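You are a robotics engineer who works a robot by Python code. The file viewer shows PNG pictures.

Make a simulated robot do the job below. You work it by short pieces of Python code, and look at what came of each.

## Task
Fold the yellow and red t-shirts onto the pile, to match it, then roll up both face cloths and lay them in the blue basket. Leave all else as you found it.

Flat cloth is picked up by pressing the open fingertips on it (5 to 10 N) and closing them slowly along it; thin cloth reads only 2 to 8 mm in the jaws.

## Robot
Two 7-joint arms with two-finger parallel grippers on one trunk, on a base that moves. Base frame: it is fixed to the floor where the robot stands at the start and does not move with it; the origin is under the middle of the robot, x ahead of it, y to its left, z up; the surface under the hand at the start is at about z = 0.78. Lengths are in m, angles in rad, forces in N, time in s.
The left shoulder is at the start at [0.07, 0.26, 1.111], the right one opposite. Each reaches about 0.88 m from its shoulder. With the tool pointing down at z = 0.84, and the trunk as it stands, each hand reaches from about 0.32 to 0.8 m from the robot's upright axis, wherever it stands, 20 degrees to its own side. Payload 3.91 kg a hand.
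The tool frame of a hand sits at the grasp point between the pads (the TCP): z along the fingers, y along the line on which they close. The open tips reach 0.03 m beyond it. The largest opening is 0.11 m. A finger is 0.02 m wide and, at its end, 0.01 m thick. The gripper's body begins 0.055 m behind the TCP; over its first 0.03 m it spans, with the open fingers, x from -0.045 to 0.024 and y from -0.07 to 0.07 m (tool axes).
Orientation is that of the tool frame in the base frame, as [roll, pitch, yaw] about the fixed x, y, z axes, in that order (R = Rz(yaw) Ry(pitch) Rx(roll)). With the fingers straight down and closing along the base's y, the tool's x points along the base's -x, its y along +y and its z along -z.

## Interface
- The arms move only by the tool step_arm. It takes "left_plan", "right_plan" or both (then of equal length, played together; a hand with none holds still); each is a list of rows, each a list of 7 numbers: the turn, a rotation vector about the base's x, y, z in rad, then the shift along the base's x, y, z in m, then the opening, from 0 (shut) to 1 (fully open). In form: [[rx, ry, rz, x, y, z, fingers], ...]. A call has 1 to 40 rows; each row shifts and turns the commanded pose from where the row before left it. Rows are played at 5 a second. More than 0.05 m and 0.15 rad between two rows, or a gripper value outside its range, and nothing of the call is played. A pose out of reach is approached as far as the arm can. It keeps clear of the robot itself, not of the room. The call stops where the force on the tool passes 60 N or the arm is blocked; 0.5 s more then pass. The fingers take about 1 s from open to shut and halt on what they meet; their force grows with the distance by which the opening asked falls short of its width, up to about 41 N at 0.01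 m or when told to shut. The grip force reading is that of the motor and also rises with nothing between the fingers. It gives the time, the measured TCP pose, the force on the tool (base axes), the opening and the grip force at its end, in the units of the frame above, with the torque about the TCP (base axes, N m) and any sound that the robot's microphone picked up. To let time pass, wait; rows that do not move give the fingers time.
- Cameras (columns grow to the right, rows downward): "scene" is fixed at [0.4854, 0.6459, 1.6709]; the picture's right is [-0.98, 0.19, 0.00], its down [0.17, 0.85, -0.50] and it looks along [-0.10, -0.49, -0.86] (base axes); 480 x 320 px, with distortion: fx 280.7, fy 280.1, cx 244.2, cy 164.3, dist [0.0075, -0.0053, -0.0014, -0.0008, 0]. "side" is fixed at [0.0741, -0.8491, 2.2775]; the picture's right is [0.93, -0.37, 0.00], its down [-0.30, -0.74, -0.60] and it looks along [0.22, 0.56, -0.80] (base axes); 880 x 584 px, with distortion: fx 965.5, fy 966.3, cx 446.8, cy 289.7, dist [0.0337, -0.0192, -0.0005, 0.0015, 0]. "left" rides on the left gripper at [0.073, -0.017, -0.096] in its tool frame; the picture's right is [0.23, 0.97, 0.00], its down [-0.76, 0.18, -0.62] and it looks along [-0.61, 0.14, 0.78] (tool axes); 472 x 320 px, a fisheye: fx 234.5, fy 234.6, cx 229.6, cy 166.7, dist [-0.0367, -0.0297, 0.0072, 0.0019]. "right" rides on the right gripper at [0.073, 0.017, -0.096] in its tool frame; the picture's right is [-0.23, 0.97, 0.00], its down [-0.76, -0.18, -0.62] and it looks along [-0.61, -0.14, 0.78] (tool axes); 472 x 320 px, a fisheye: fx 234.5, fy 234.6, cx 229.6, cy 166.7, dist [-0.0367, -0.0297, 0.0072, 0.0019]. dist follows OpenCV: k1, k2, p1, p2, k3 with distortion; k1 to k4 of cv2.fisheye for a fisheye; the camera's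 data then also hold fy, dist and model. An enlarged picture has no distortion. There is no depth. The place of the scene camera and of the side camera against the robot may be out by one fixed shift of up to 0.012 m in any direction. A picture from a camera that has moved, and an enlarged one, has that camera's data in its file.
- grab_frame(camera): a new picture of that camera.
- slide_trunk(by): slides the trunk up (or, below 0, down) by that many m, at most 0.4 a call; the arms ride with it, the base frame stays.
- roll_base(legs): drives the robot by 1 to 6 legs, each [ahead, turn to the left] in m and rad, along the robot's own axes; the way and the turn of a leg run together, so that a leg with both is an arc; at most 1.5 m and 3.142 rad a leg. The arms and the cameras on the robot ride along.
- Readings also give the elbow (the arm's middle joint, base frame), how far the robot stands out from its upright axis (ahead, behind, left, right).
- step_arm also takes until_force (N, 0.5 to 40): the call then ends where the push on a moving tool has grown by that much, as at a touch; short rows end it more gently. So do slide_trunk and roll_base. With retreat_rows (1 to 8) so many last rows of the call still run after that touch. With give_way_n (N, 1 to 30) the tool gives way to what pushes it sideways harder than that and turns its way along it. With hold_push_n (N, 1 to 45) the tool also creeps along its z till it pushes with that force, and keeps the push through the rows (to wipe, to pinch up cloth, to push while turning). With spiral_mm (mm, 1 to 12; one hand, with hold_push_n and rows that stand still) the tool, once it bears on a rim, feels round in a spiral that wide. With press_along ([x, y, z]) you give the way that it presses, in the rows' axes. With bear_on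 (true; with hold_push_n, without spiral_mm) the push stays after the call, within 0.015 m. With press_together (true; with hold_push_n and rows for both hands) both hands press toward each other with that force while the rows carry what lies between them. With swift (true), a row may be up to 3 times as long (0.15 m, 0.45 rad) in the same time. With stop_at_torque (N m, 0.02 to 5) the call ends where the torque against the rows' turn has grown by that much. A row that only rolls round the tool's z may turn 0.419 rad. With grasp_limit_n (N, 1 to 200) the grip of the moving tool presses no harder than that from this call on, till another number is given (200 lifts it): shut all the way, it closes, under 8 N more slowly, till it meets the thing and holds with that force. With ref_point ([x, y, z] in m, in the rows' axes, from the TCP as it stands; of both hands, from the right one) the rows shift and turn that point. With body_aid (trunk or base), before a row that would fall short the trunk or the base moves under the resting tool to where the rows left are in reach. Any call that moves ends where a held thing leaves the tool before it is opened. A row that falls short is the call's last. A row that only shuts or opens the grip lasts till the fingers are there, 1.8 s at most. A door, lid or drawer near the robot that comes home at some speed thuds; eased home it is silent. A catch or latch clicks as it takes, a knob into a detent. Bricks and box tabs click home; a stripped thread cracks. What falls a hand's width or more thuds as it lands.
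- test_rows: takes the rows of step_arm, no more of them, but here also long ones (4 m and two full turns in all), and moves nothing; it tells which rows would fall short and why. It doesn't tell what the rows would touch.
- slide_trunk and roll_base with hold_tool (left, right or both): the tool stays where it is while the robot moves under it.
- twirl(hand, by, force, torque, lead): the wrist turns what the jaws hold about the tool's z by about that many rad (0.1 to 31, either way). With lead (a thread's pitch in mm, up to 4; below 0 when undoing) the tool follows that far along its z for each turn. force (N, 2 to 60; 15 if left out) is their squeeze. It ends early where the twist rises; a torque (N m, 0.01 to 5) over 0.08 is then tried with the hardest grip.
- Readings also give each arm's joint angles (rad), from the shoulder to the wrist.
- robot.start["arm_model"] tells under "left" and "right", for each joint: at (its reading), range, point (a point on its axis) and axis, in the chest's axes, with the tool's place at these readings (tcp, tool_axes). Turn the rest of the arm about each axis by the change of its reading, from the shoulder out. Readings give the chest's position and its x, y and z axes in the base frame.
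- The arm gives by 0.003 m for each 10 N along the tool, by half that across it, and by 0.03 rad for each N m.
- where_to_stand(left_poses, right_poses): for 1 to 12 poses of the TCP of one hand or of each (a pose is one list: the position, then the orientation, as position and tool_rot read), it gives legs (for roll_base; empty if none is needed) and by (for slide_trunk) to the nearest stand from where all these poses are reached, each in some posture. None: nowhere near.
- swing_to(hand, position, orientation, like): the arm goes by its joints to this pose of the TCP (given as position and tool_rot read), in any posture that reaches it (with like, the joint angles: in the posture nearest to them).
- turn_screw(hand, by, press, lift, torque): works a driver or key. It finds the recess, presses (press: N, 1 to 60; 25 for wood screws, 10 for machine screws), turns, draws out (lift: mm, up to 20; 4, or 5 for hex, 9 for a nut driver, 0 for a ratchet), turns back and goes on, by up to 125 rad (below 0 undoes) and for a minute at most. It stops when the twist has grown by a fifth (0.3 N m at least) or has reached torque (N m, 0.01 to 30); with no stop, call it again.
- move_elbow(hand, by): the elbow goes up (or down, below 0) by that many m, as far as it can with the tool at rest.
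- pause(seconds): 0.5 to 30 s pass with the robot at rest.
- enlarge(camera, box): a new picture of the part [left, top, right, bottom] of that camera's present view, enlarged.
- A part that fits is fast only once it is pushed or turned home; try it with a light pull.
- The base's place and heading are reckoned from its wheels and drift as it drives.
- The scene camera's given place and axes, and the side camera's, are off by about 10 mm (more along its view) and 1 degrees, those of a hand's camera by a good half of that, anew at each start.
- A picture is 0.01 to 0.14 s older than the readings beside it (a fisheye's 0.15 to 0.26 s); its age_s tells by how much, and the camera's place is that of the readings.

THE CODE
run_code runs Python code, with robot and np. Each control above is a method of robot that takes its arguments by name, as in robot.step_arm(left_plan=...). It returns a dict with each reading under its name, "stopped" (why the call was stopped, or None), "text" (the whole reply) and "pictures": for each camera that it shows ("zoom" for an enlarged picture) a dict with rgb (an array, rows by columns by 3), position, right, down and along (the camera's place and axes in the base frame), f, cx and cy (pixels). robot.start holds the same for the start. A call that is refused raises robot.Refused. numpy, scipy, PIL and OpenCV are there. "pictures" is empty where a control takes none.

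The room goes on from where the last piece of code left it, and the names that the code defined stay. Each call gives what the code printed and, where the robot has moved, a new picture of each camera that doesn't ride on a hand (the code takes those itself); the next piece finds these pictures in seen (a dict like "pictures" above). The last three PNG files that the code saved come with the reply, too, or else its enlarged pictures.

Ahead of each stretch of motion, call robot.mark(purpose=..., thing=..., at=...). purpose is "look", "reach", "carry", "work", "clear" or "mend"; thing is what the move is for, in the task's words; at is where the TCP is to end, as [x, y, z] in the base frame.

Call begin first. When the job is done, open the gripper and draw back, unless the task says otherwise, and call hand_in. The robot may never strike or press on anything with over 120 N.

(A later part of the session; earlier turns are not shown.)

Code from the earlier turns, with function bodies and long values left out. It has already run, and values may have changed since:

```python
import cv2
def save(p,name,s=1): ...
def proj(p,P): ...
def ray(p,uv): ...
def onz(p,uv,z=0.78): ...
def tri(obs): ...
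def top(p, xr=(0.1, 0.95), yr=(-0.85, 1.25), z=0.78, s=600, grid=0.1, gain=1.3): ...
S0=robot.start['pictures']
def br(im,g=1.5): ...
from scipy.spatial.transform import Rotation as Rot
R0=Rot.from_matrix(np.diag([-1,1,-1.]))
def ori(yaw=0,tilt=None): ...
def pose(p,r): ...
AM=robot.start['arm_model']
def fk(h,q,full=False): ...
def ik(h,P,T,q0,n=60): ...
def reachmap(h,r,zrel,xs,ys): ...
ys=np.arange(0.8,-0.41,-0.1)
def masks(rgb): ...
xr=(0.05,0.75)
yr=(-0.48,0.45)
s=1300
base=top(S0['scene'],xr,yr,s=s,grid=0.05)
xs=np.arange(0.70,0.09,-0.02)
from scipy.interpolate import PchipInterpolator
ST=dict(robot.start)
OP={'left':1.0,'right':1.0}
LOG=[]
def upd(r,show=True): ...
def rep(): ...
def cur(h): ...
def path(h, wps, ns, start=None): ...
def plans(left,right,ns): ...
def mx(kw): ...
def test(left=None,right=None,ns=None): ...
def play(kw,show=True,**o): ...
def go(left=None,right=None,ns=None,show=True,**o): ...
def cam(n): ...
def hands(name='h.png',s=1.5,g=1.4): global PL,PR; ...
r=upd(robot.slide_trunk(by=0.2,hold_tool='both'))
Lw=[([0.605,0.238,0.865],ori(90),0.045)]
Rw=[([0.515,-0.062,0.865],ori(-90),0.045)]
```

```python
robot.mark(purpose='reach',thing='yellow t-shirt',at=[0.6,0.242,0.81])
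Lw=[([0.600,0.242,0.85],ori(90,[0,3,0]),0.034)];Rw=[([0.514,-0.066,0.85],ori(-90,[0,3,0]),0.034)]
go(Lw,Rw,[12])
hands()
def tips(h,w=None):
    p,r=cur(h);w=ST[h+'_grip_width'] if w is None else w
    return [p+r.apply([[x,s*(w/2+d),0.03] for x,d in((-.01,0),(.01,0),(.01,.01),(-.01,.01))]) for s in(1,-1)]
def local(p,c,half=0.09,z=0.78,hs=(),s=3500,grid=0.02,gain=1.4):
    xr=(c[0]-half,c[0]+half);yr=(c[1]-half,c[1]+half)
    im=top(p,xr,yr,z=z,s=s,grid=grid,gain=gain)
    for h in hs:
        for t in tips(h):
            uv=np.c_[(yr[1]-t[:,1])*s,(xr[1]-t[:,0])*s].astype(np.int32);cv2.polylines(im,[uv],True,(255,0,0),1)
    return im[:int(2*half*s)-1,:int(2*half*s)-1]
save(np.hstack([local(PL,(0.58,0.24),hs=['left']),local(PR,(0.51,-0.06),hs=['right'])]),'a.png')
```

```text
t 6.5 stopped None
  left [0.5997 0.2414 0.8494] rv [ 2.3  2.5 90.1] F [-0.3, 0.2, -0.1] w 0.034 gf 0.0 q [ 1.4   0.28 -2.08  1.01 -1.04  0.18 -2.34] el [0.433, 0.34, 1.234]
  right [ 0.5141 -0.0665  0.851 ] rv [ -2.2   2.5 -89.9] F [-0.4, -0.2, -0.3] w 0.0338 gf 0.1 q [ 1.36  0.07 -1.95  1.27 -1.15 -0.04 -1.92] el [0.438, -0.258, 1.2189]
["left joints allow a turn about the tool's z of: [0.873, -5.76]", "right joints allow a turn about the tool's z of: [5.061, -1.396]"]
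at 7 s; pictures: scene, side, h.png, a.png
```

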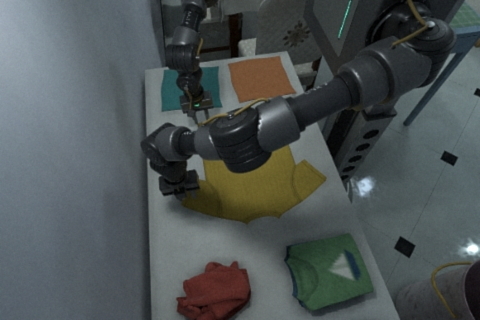

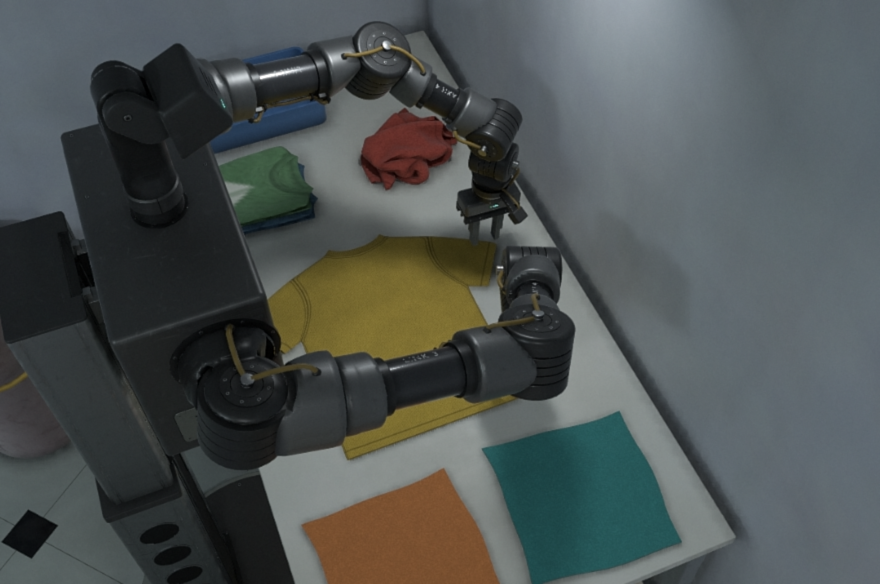

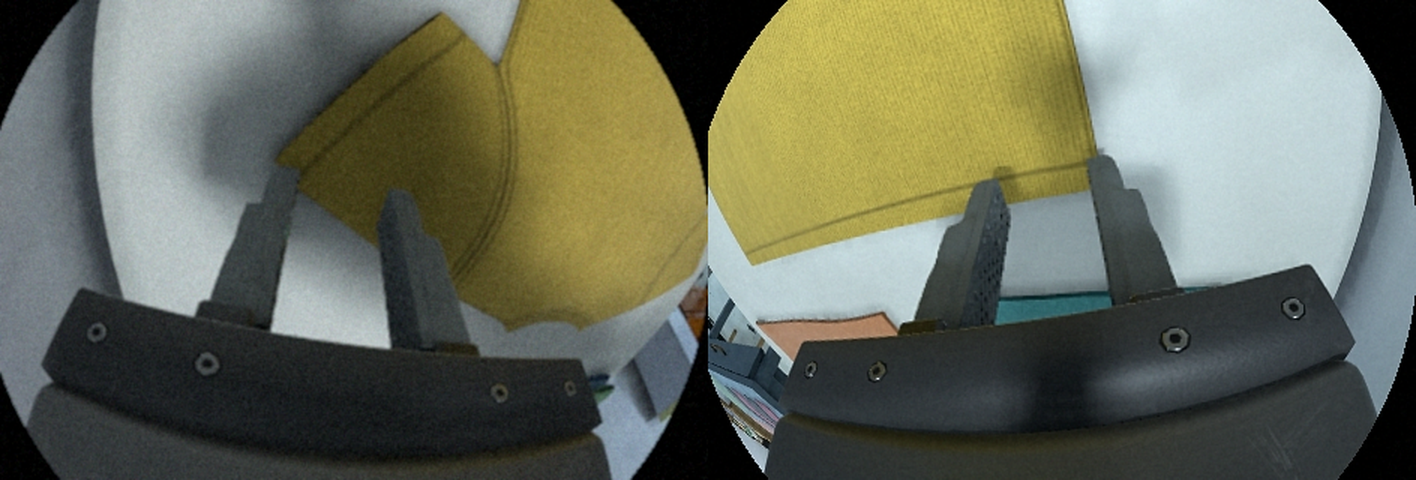

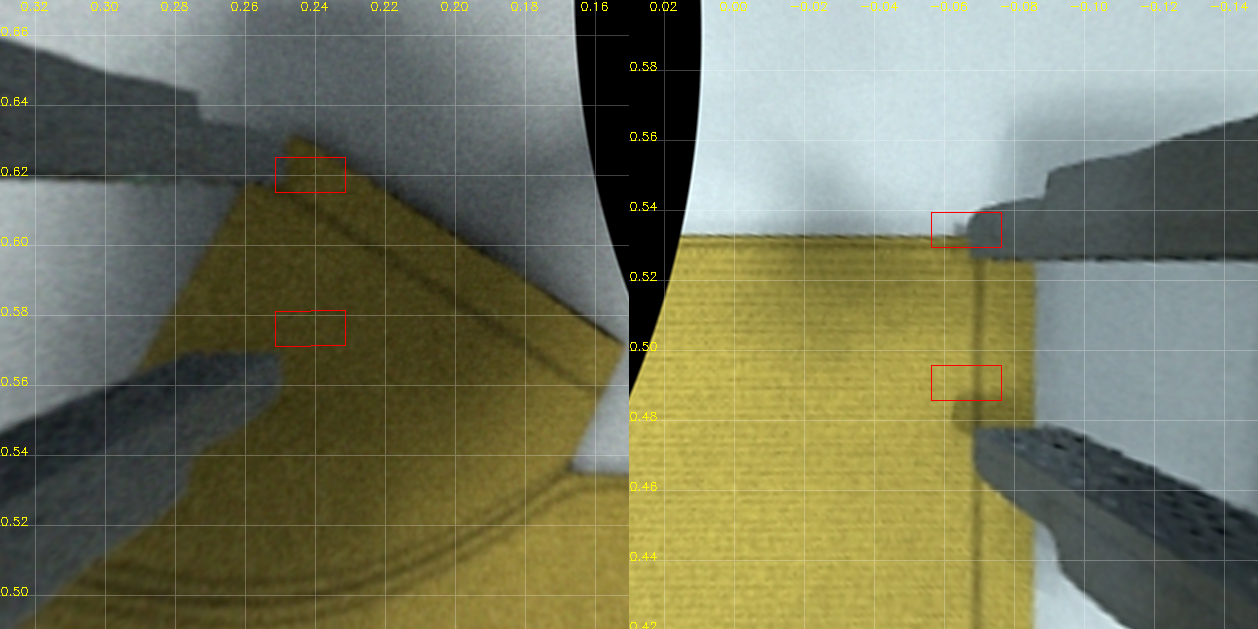

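```python
go([([0.606,0.241,0.822],)],[([0.517,-0.063,0.822],)],[2],show=False)
r=go([([0.606,0.241,0.802],)],[([0.517,-0.063,0.802],)],[6],until_force=4)
hands()
```

```text
t 8.9 stopped stopped in row 5 (left hand): the force on the tool changed by as much as was asked; the commanded pose now lies on the row's line, as far along as the tool got
  left [0.6064 0.2413 0.814 ] rv [ 2.3  2.3 90. ] F [0.4, 0.0, 0.9] w 0.034 gf 0.1 q [ 1.33  0.22 -2.13  0.84 -0.99  0.24 -2.4 ] el [0.431, 0.316, 1.206]
  right [ 0.518  -0.0626  0.8128] rv [ -2.1   2.4 -89.8] F [0.1, 0.0, 0.5] w 0.0338 gf 0.1 q [ 1.29  0.02 -1.99  1.13 -1.09 -0.04 -2.  ] el [0.431, -0.241, 1.194]
STOP: stopped in row 5 (left hand): the force on the tool changed by as much as was asked; the commanded pose now lies on the row's line, as far along as the tool got
["left joints allow a turn about the tool's z of: [0.873, -6.283]", "right joints allow a turn about the tool's z of: [5.236, -1.396]", "stopped in row 5 (left hand): the force on the tool changed by as much as was asked; the commanded pose now lies on the row's line, as far along as the tool got"]
at 9 s; pictures: scene, side, h.png
```

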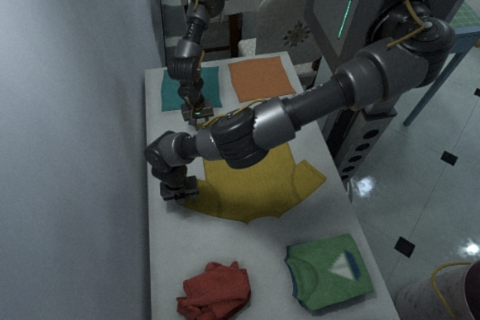

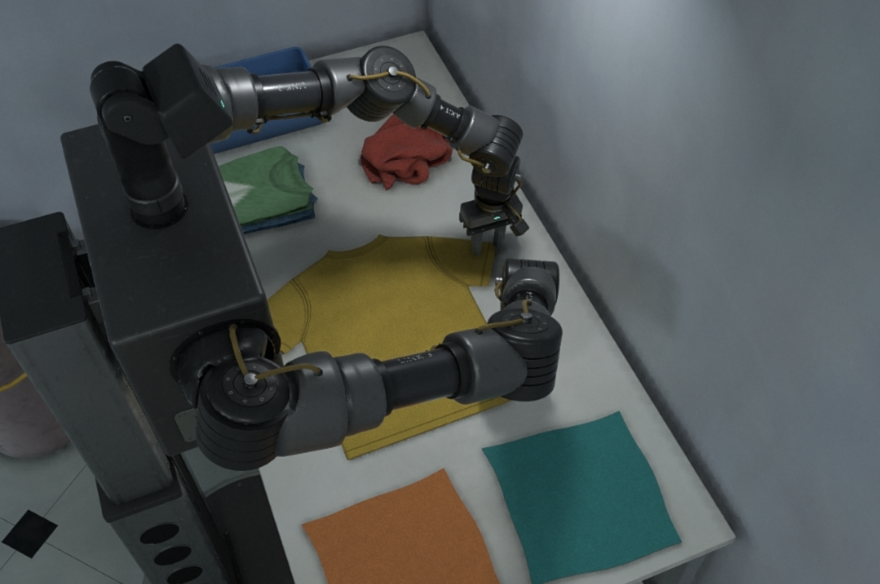

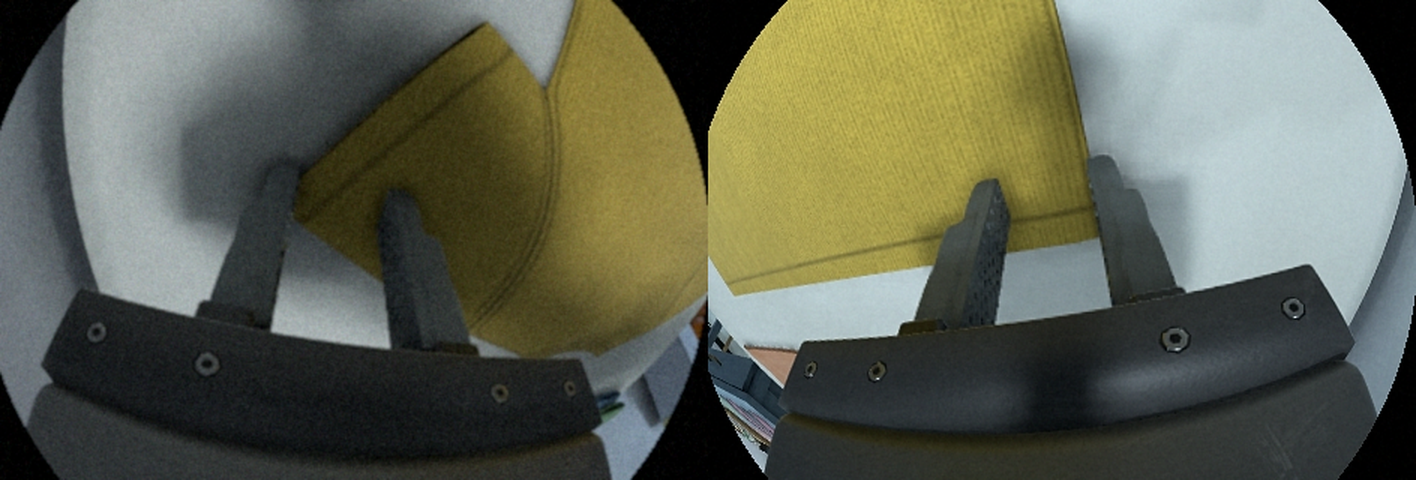

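```python
def pinch(dirs,n=8,push=7,pre=3,keep=1.0):
    # dirs: hand -> unit vector toward the finger that stays put (or None)
    kw={}
    for h,d in dirs.items():
        o=OP[h];w=o*0.11;d=np.zeros(3) if d is None else np.array(d,float)
        rows=[[0,0,0,0,0,0,o]]*pre
        for i in range(n): rows=rows+[[0,0,0]+list(map(float,d*keep*(w/2-0.002)/n))+[o*(1-(i+1)/n)]]
        rows=rows+[[0,0,0,0,0,0,0]]*2
        kw[h+'_plan']=rows
    return play(kw,hold_push_n=push)
pinch({'left':[-1,0,0],'right':[-1,0,0]})
hands()
```

```text
t 11.6 stopped None
  left [0.5919 0.2407 0.8125] rv [ 2.   1.9 90.2] F [1.3, -0.7, 6.9] w 0.002 gf 41.1 q [ 1.33  0.26 -2.1   0.95 -0.98  0.16 -2.35] el [0.428, 0.333, 1.208]
  right [ 0.5024 -0.0622  0.8122] rv [ -2.1   2.1 -89.9] F [1.6, -0.1, 7.2] w 0.0047 gf 12.3 q [ 1.28  0.04 -1.98  1.21 -1.09 -0.08 -1.95] el [0.43, -0.248, 1.192]
["left joints allow a turn about the tool's z of: [0.873, -6.283]", "right joints allow a turn about the tool's z of: [5.236, -1.396]"]
at 12 s; pictures: scene, side, h.png
```

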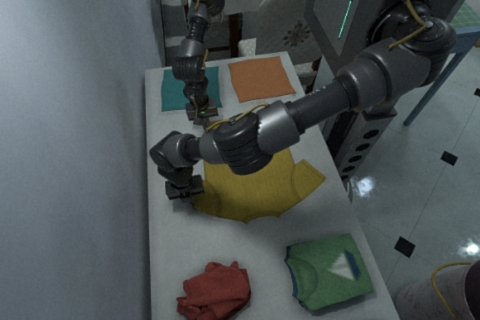

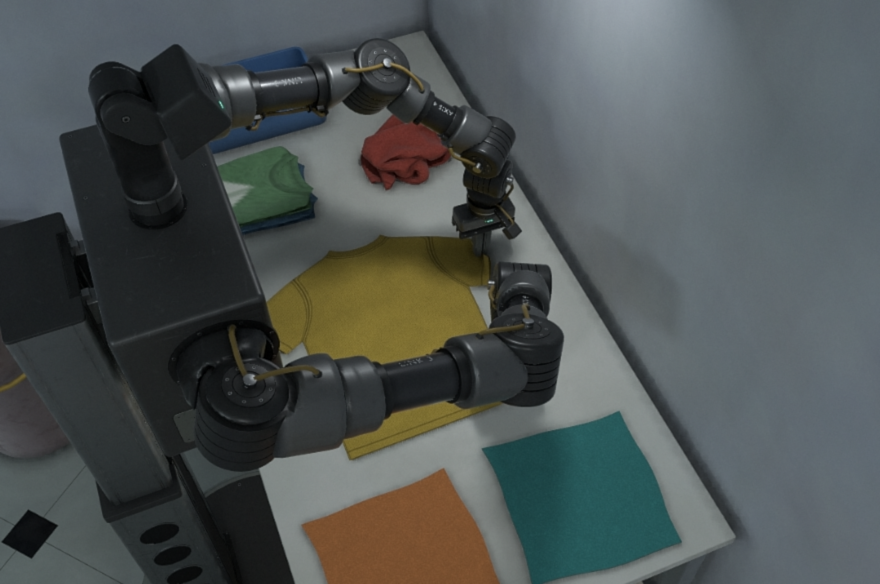

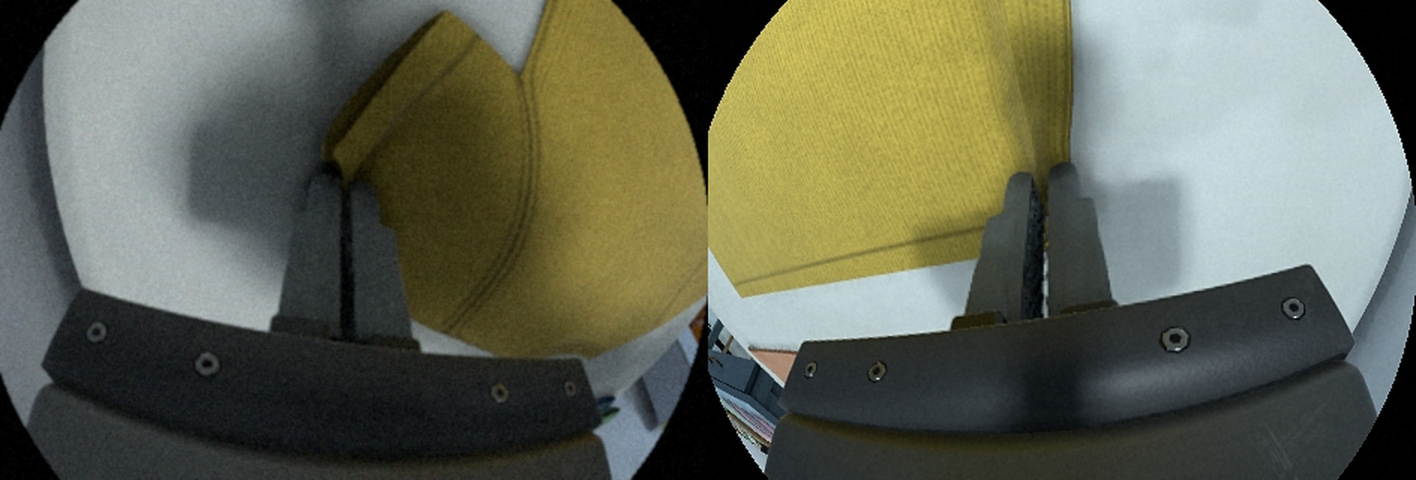

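```python
ZT=0.782
def tip(h):
    p,r=cur(h);return p+r.apply([0,0,0.03])
def tcp_of(t,r): return np.array(t,float)-r.apply([0,0,0.03])
def arc(h,end,hgt,rend,n=16,upto=None,lag=1.0):
    t0=tip(h);r0=cur(h)[1];end=np.array(end,float);w=[]
    from scipy.spatial.transform import Slerp
    sl=Slerp([0,1],Rot.concatenate([r0,rend]))
    for i in range(1,n+1):
        u=i/n;s=0.5*u+0.5*(3*u*u-2*u**3);th=np.pi*s;c=(1-np.cos(th))/2
        t=t0+(end-t0)*c;t[2]=t0[2]+(end[2]-t0[2])*s+hgt*np.sin(th)
        r=sl(u**lag);w.append((tcp_of(t,r),r))
    return w
print(tip('left'),tip('right'))
Lw=arc('left',[0.320,0.241,0.803],0.095,ori(90,[0,-40,0]));Rw=arc('right',[0.405,-0.063,0.803],0.032,ori(-90,[0,-40,0]))
test(Lw,Rw,[1]*16)
```

```text
[0.59059242 0.24075498 0.78252856] [ 0.50100273 -0.06220168  0.78223256]
{'left_plan': (np.float64(0.0343), np.float64(0.046), 16), 'right_plan': (np.float64(0.0131), np.float64(0.047), 16)}
left hand would fall short: row 12, 13, 14, 15, 16 (row 12: joint 3, 5 at its end (1 is at the shoulder); short by 0.014 m and 0.035 rad; another posture of the arm reaches the last pose; with body_aid the robot looks for a place from which the rows are in reach)
at 12 s; pictures: scene, side
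```

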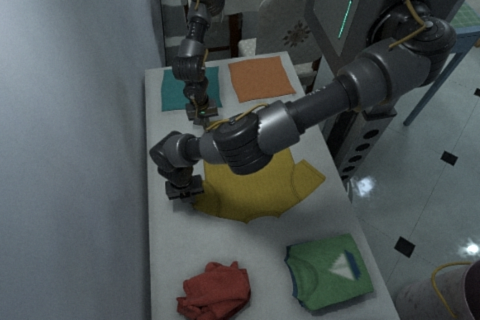

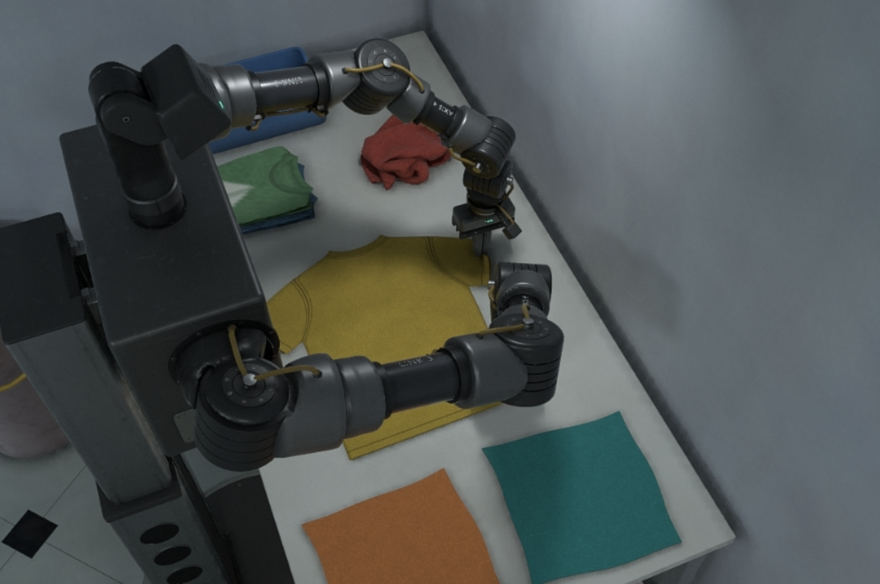

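```python
for a in (30,25,20,15,10,0):
    Lw=arc('left',[0.320,0.241,0.803],0.095,ori(90,[0,-a,0]))
    print(a,robot.test_rows(**plans(Lw,Rw,[1]*16))['text'])
```

```text
30 left hand would fall short: row 14, 15, 16 (row 14: joint 3, 5 at its end (1 is at the shoulder); short by 0.005 m and 0.017 rad; another posture of the arm reaches the last pose; with body_aid the robot looks for a place from which the rows are in reach)
25 every row is in reach
20 every row is in reach
15 every row is in reach
10 every row is in reach
0 every row is in reach
at 12 s; pictures: scene, side
```

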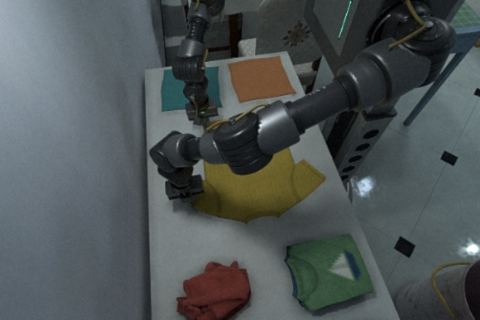

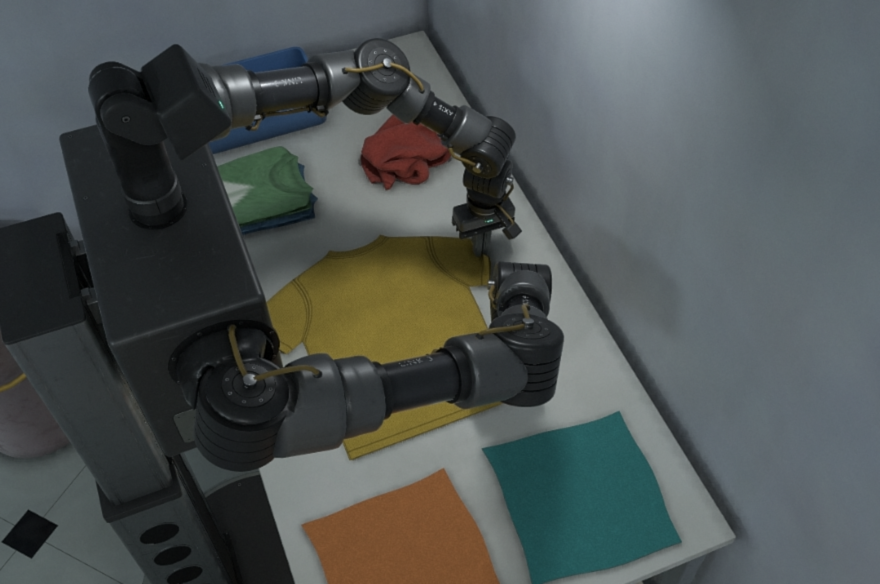

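```python
Lw=arc('left',[0.322,0.241,0.803],0.095,ori(90,[0,-25,0]))
robot.mark(purpose='work',thing='yellow t-shirt',at=list(map(float,Lw[-1][0])))
go(Lw,Rw,[1]*16)
hands()
def views(xr=(0.05,0.75),yr=(-0.2,0.75),s=900,z=0.785,name='a.png',grid=0.05):
    global PS,PD
    PS=cam('scene');PD=cam('side')
    save(np.vstack([top(PS,xr,yr,z=z,s=s,grid=grid),top(PD,xr,yr,z=z,s=s,grid=grid)]),name)
save(np.hstack([local(PL,(0.38,0.28),half=0.12,s=2600,z=0.79),local(PR,(0.42,-0.06),half=0.12,s=2600,z=0.79)]),'a.png')
```

```text
t 15.3 stopped None
  left [0.3077 0.2408 0.8274] rv [-19.1 -19.3  88.3] F [-0.4, -0.1, 0.4] w 0.002 gf 41.3 q [ 1.17  0.39 -2.35  2.27 -1.32 -1.27 -1.1 ] el [0.391, 0.385, 1.151]
  right [ 0.3863 -0.0631  0.8233] rv [ 30.9 -30.8 -85.9] F [0.2, -0.9, -1.2] w 0.0043 gf 11.8 q [ 1.27 -0.36 -2.56  1.87 -1.46 -0.99 -0.5 ] el [0.396, -0.112, 1.184]
["left joints allow a turn about the tool's z of: [1.92, -4.363]", "right joints allow a turn about the tool's z of: [3.316, -2.443]"]
at 15 s; pictures: scene, side, h.png, a.png
```

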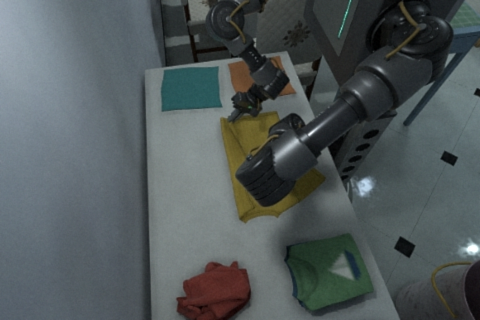

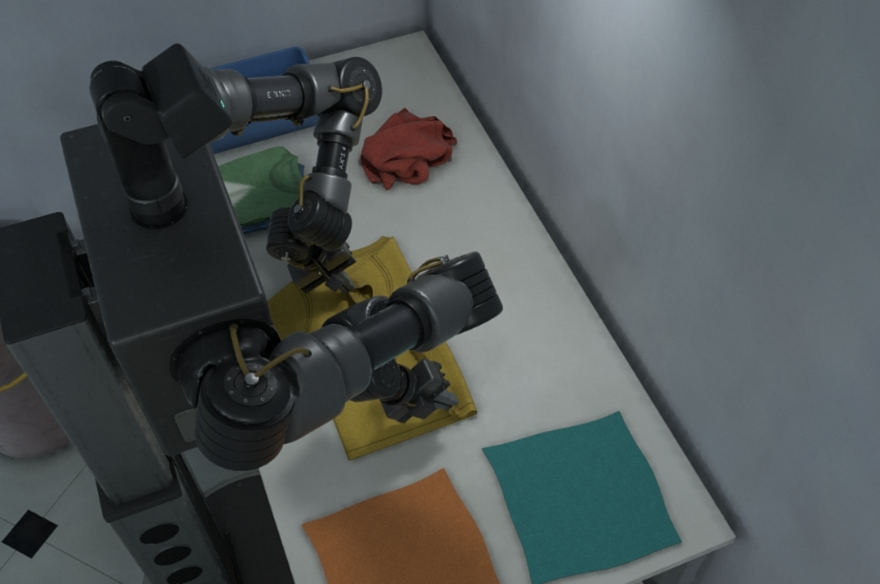

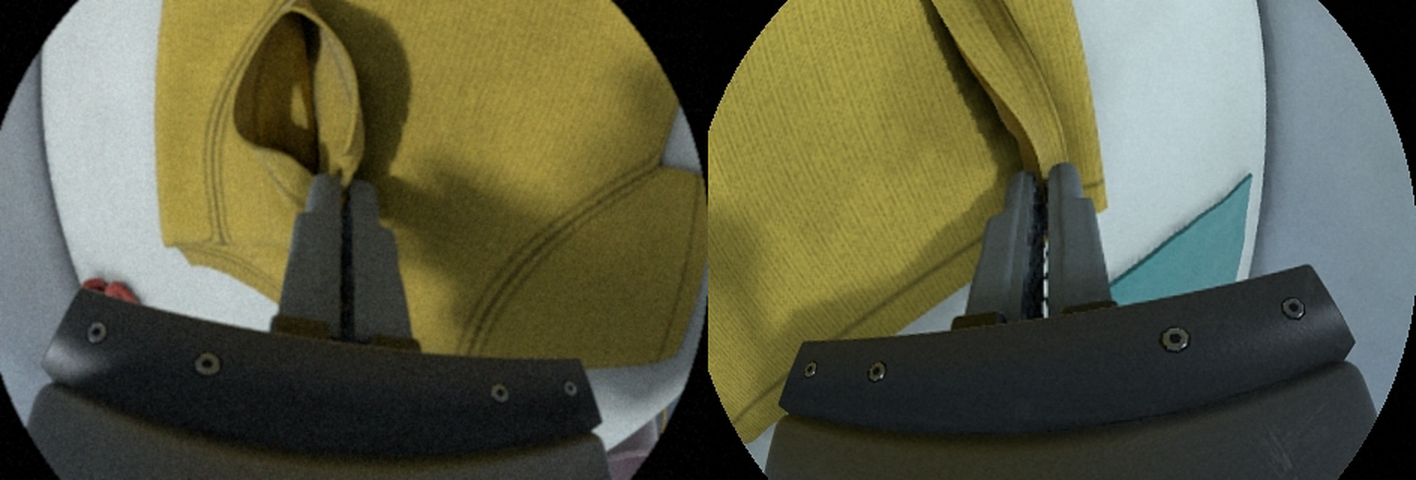

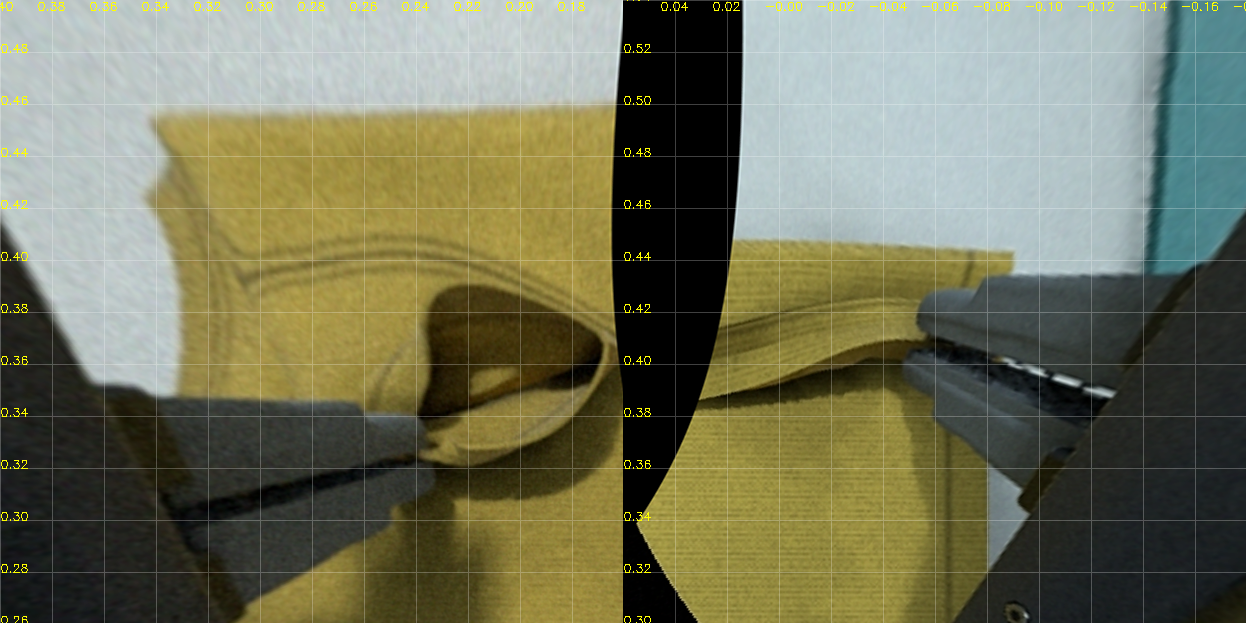

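```python
def W(t,r,w=None): return (tcp_of(t,r),r,w)
tl=tip('left');tr=tip('right');print(tl,tr)
Lw=[W(tl+[-0.004,0,0.002],cur('left')[1],0.022),W([0.275,0.228,0.803],ori(90,[0,-8,0]),0.026),W([0.235,0.235,0.86],ori(90,[0,0,0]),0.034)]
Rw=[W(tr+[-0.002,0,0.004],cur('right')[1],0.022),W([0.362,-0.063,0.806],ori(-90,[0,-22,0]),0.026),W([0.30,-0.063,0.86],ori(-90,[0,-8,0]),0.034)]
robot.mark(purpose='clear',thing='yellow t-shirt',at=list(map(float,Lw[-1][0])))
r=test(Lw,Rw,[3,5,4])
if 'every row' in r['text']:
    go(Lw,Rw,[3,5,4]);hands();views()
```

```text
[0.32014064 0.24084204 0.80010112] [ 0.40534026 -0.063039    0.80011672]
{'left_plan': (np.float64(0.0227), np.float64(0.058), 12), 'right_plan': (np.float64(0.0253), np.float64(0.061), 12)}
right hand would fall short: row 3 (row 3: joint 3, 5 at its end (1 is at the shoulder); short by 0.003 m and 0.0 rad; another posture of the arm reaches the last pose; with body_aid the robot looks for a place from which the rows are in reach)
at 15 s; pictures: scene, side
```

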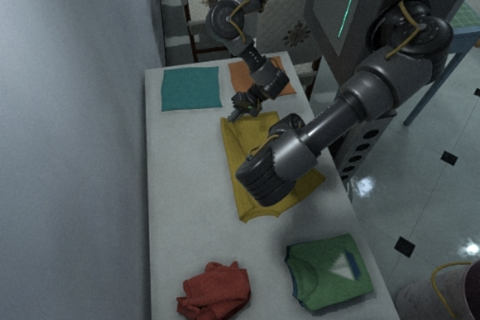

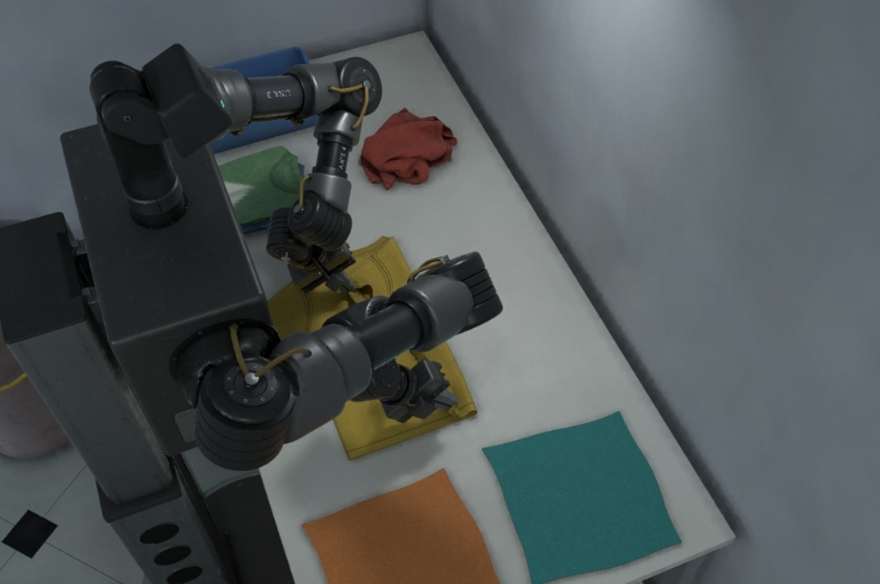

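```python
Lw=[W(tl+[-0.004,0,0.002],ori(90,[0,-22,0]),0.022),W([0.275,0.228,0.803],ori(90,[0,-6,0]),0.026),W([0.225,0.238,0.835],ori(90,[0,3,0]),0.034)]
Rw=[W(tr+[-0.002,0,0.003],ori(-90,[0,-35,0]),0.022),W([0.362,-0.063,0.805],ori(-90,[0,-18,0]),0.026),W([0.29,-0.063,0.84],ori(-90,[0,-6,0]),0.034)]
r=test(Lw,Rw,[3,5,4])
if 'every row' in r['text']:
    go(Lw,Rw,[3,5,4]);hands();views()
    print(robot.test_rows(**plans([([0.125,0.242,0.84],ori(90,[0,-3,0]))],[([0.214,-0.063,0.84],ori(-90,[0,-3,0]))],[6]))['text'])
```

```text
{'left_plan': (np.float64(0.0177), np.float64(0.056), 12), 'right_plan': (np.float64(0.0237), np.float64(0.059), 12)}
every row is in reach
t 18.8 stopped None
  left [0.2269 0.2384 0.8652] rv [ 2.4  2.4 90. ] F [-0.2, 0.3, -0.2] w 0.0351 gf 0.1 q [ 1.27  0.48 -2.24  2.45 -1.2  -0.74 -1.25] el [0.395, 0.415, 1.189]
  right [ 0.2855 -0.064   0.8703] rv [  5.2  -5.2 -90.1] F [-0.2, -0.2, -0.4] w 0.0342 gf 0.0 q [ 1.4  -0.13 -2.22  2.18 -1.22 -0.57 -0.84] el [0.434, -0.188, 1.23]
["left joints allow a turn about the tool's z of: [1.745, -4.189]", "right joints allow a turn about the tool's z of: [3.84, -2.094]"]
left hand would fall short: row 4, 5, 6 (row 4: joint 3, 4 at its end (1 is at the shoulder); short by 0.01 m and 0.017 rad; another posture of the arm reaches the last pose; with body_aid the robot looks for a place from which the rows are in reach)
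at 19 s; pictures: scene, side, h.png, a.png
```

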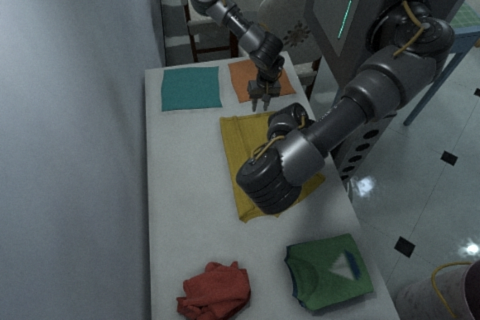

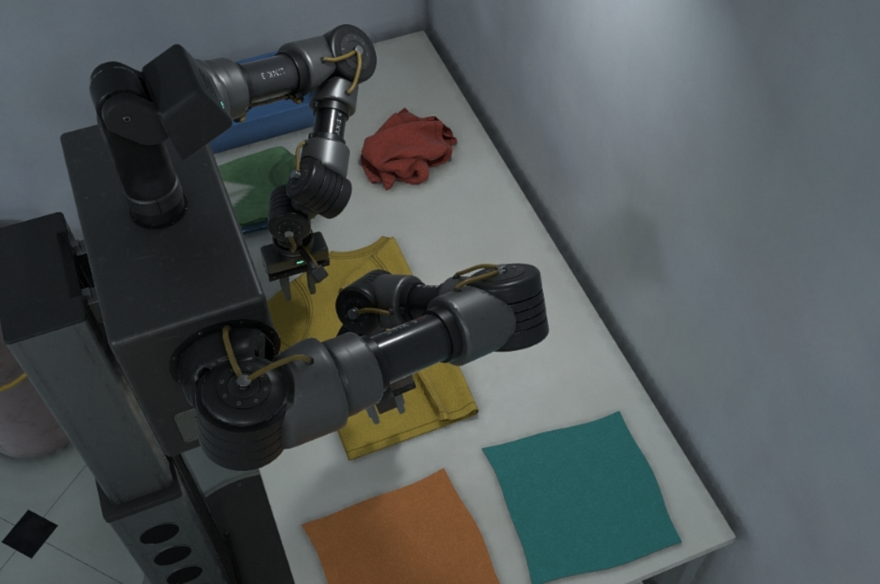

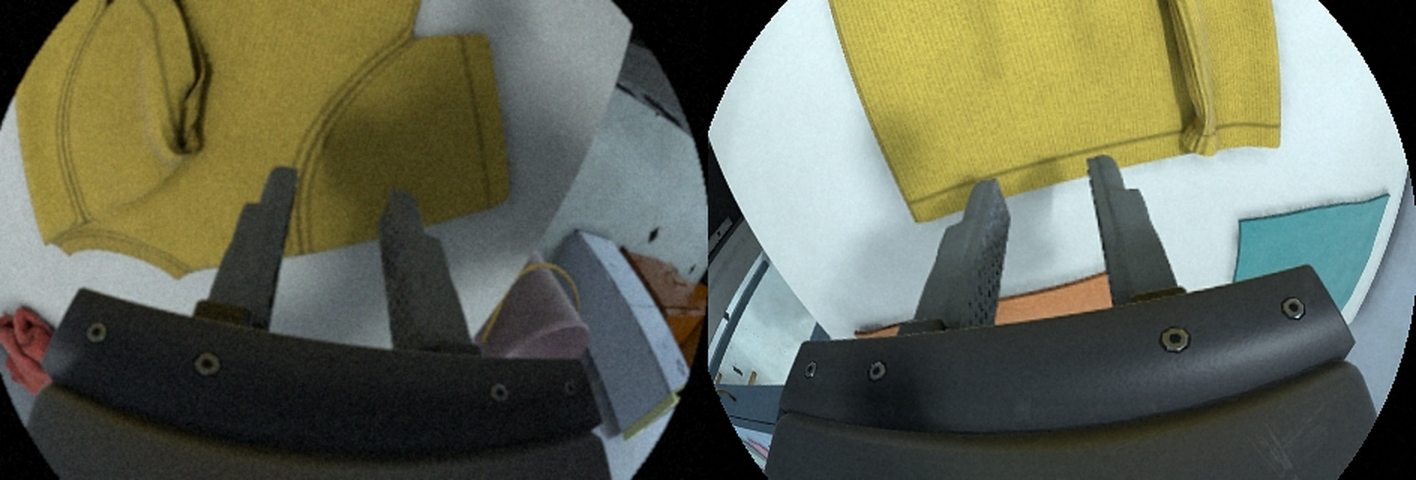

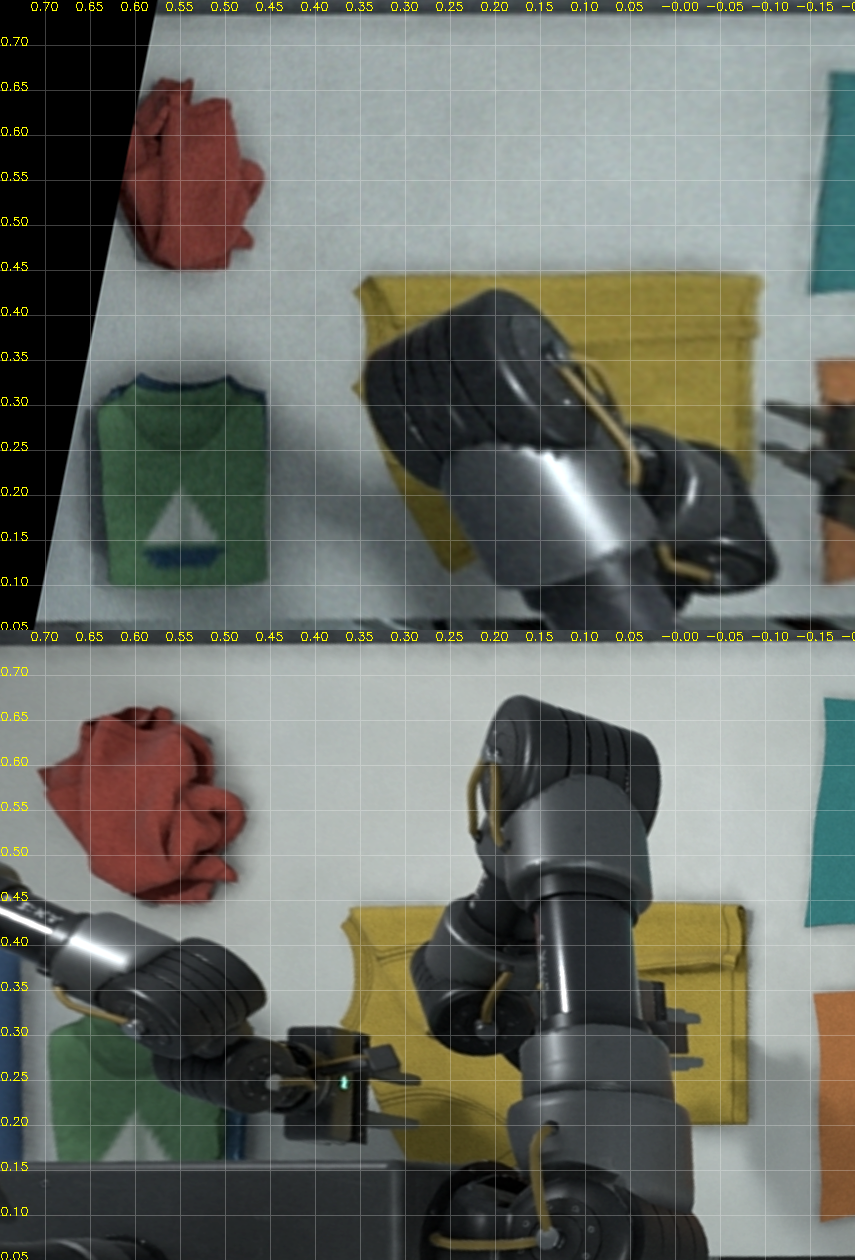

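```python
def zoom(c,box,name=None,g=1.4):
    z=robot.enlarge(camera=c,box=[int(b) for b in box])['pictures']['zoom']
    if name: save(br(z,g),name)
    return z
def zat(c,P,half,name=None,g=1.4):
    p=S0[c] if c in('scene','side') else cam(c)
    uv=proj(p,np.array(P,float));H,Wd=p['rgb'].shape[:2];a=Wd/H
    hx=half*a;hy=half
    u=np.clip(uv[0],hx,Wd-hx);v=np.clip(uv[1],hy,H-hy)
    return zoom(c,[u-hx,v-hy,u+hx,v+hy],name,g)
zat('side',[0.39,-0.04,0.79],50,'a.png')
a=zoom('left',[40,0,220,125]);b=zoom('right',[250,0,430,125])
save(br(np.hstack([a['rgb'],b['rgb']])),'b.png',1.5)
save(np.hstack([local(PL,(0.35,0.25),half=0.12,s=2600,z=0.79),local(PR,(0.35,-0.02),half=0.12,s=2600,z=0.79)]),'c.png')
```

```text
at 19 s; pictures: a.png, b.png, c.png
```

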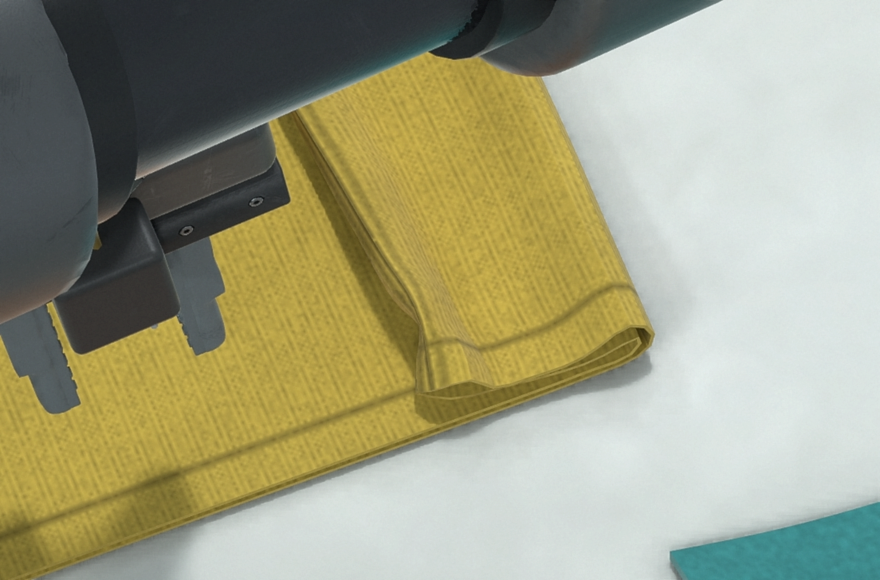

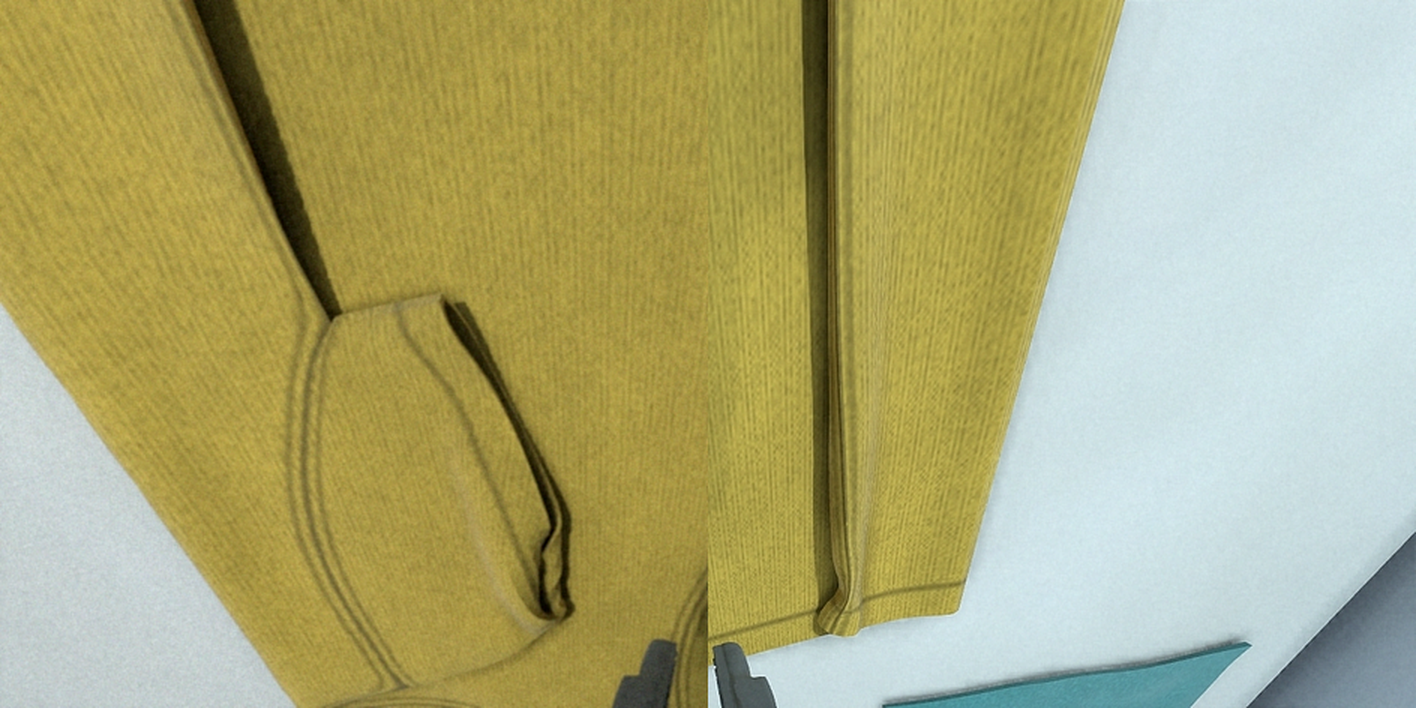

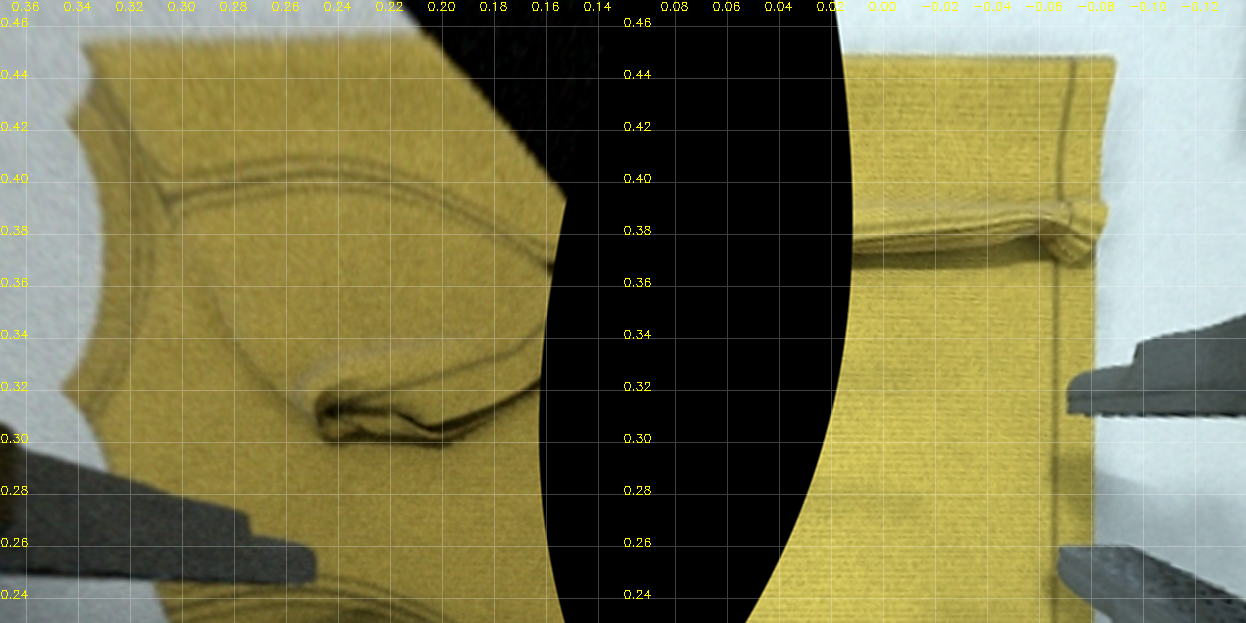

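```python
a=zoom('scene',[370,235,480,320]);b=zoom('side',[0,200,200,480])
save(br(a,1.8),'a.png',1.5);save(br(b,1.6),'b.png')
c=zoom('left',[290,130,472,310]);save(br(c,1.8),'c.png',1.5)
for k,v in(('a',a),('b',b),('c',c)): print(k,v['f'],v['cx'],v['cy'],v['rgb'].shape)
ZA,ZB,ZC=a,b,c
```

```text
a 1049.1 -436.7 -265.1 (320, 480, 3)
b 2006.9 934.3 185.8 (580, 880, 3)
c 110.1 235.8 235.8 (472, 472, 3)
at 19 s; pictures: a.png, b.png, c.png
```

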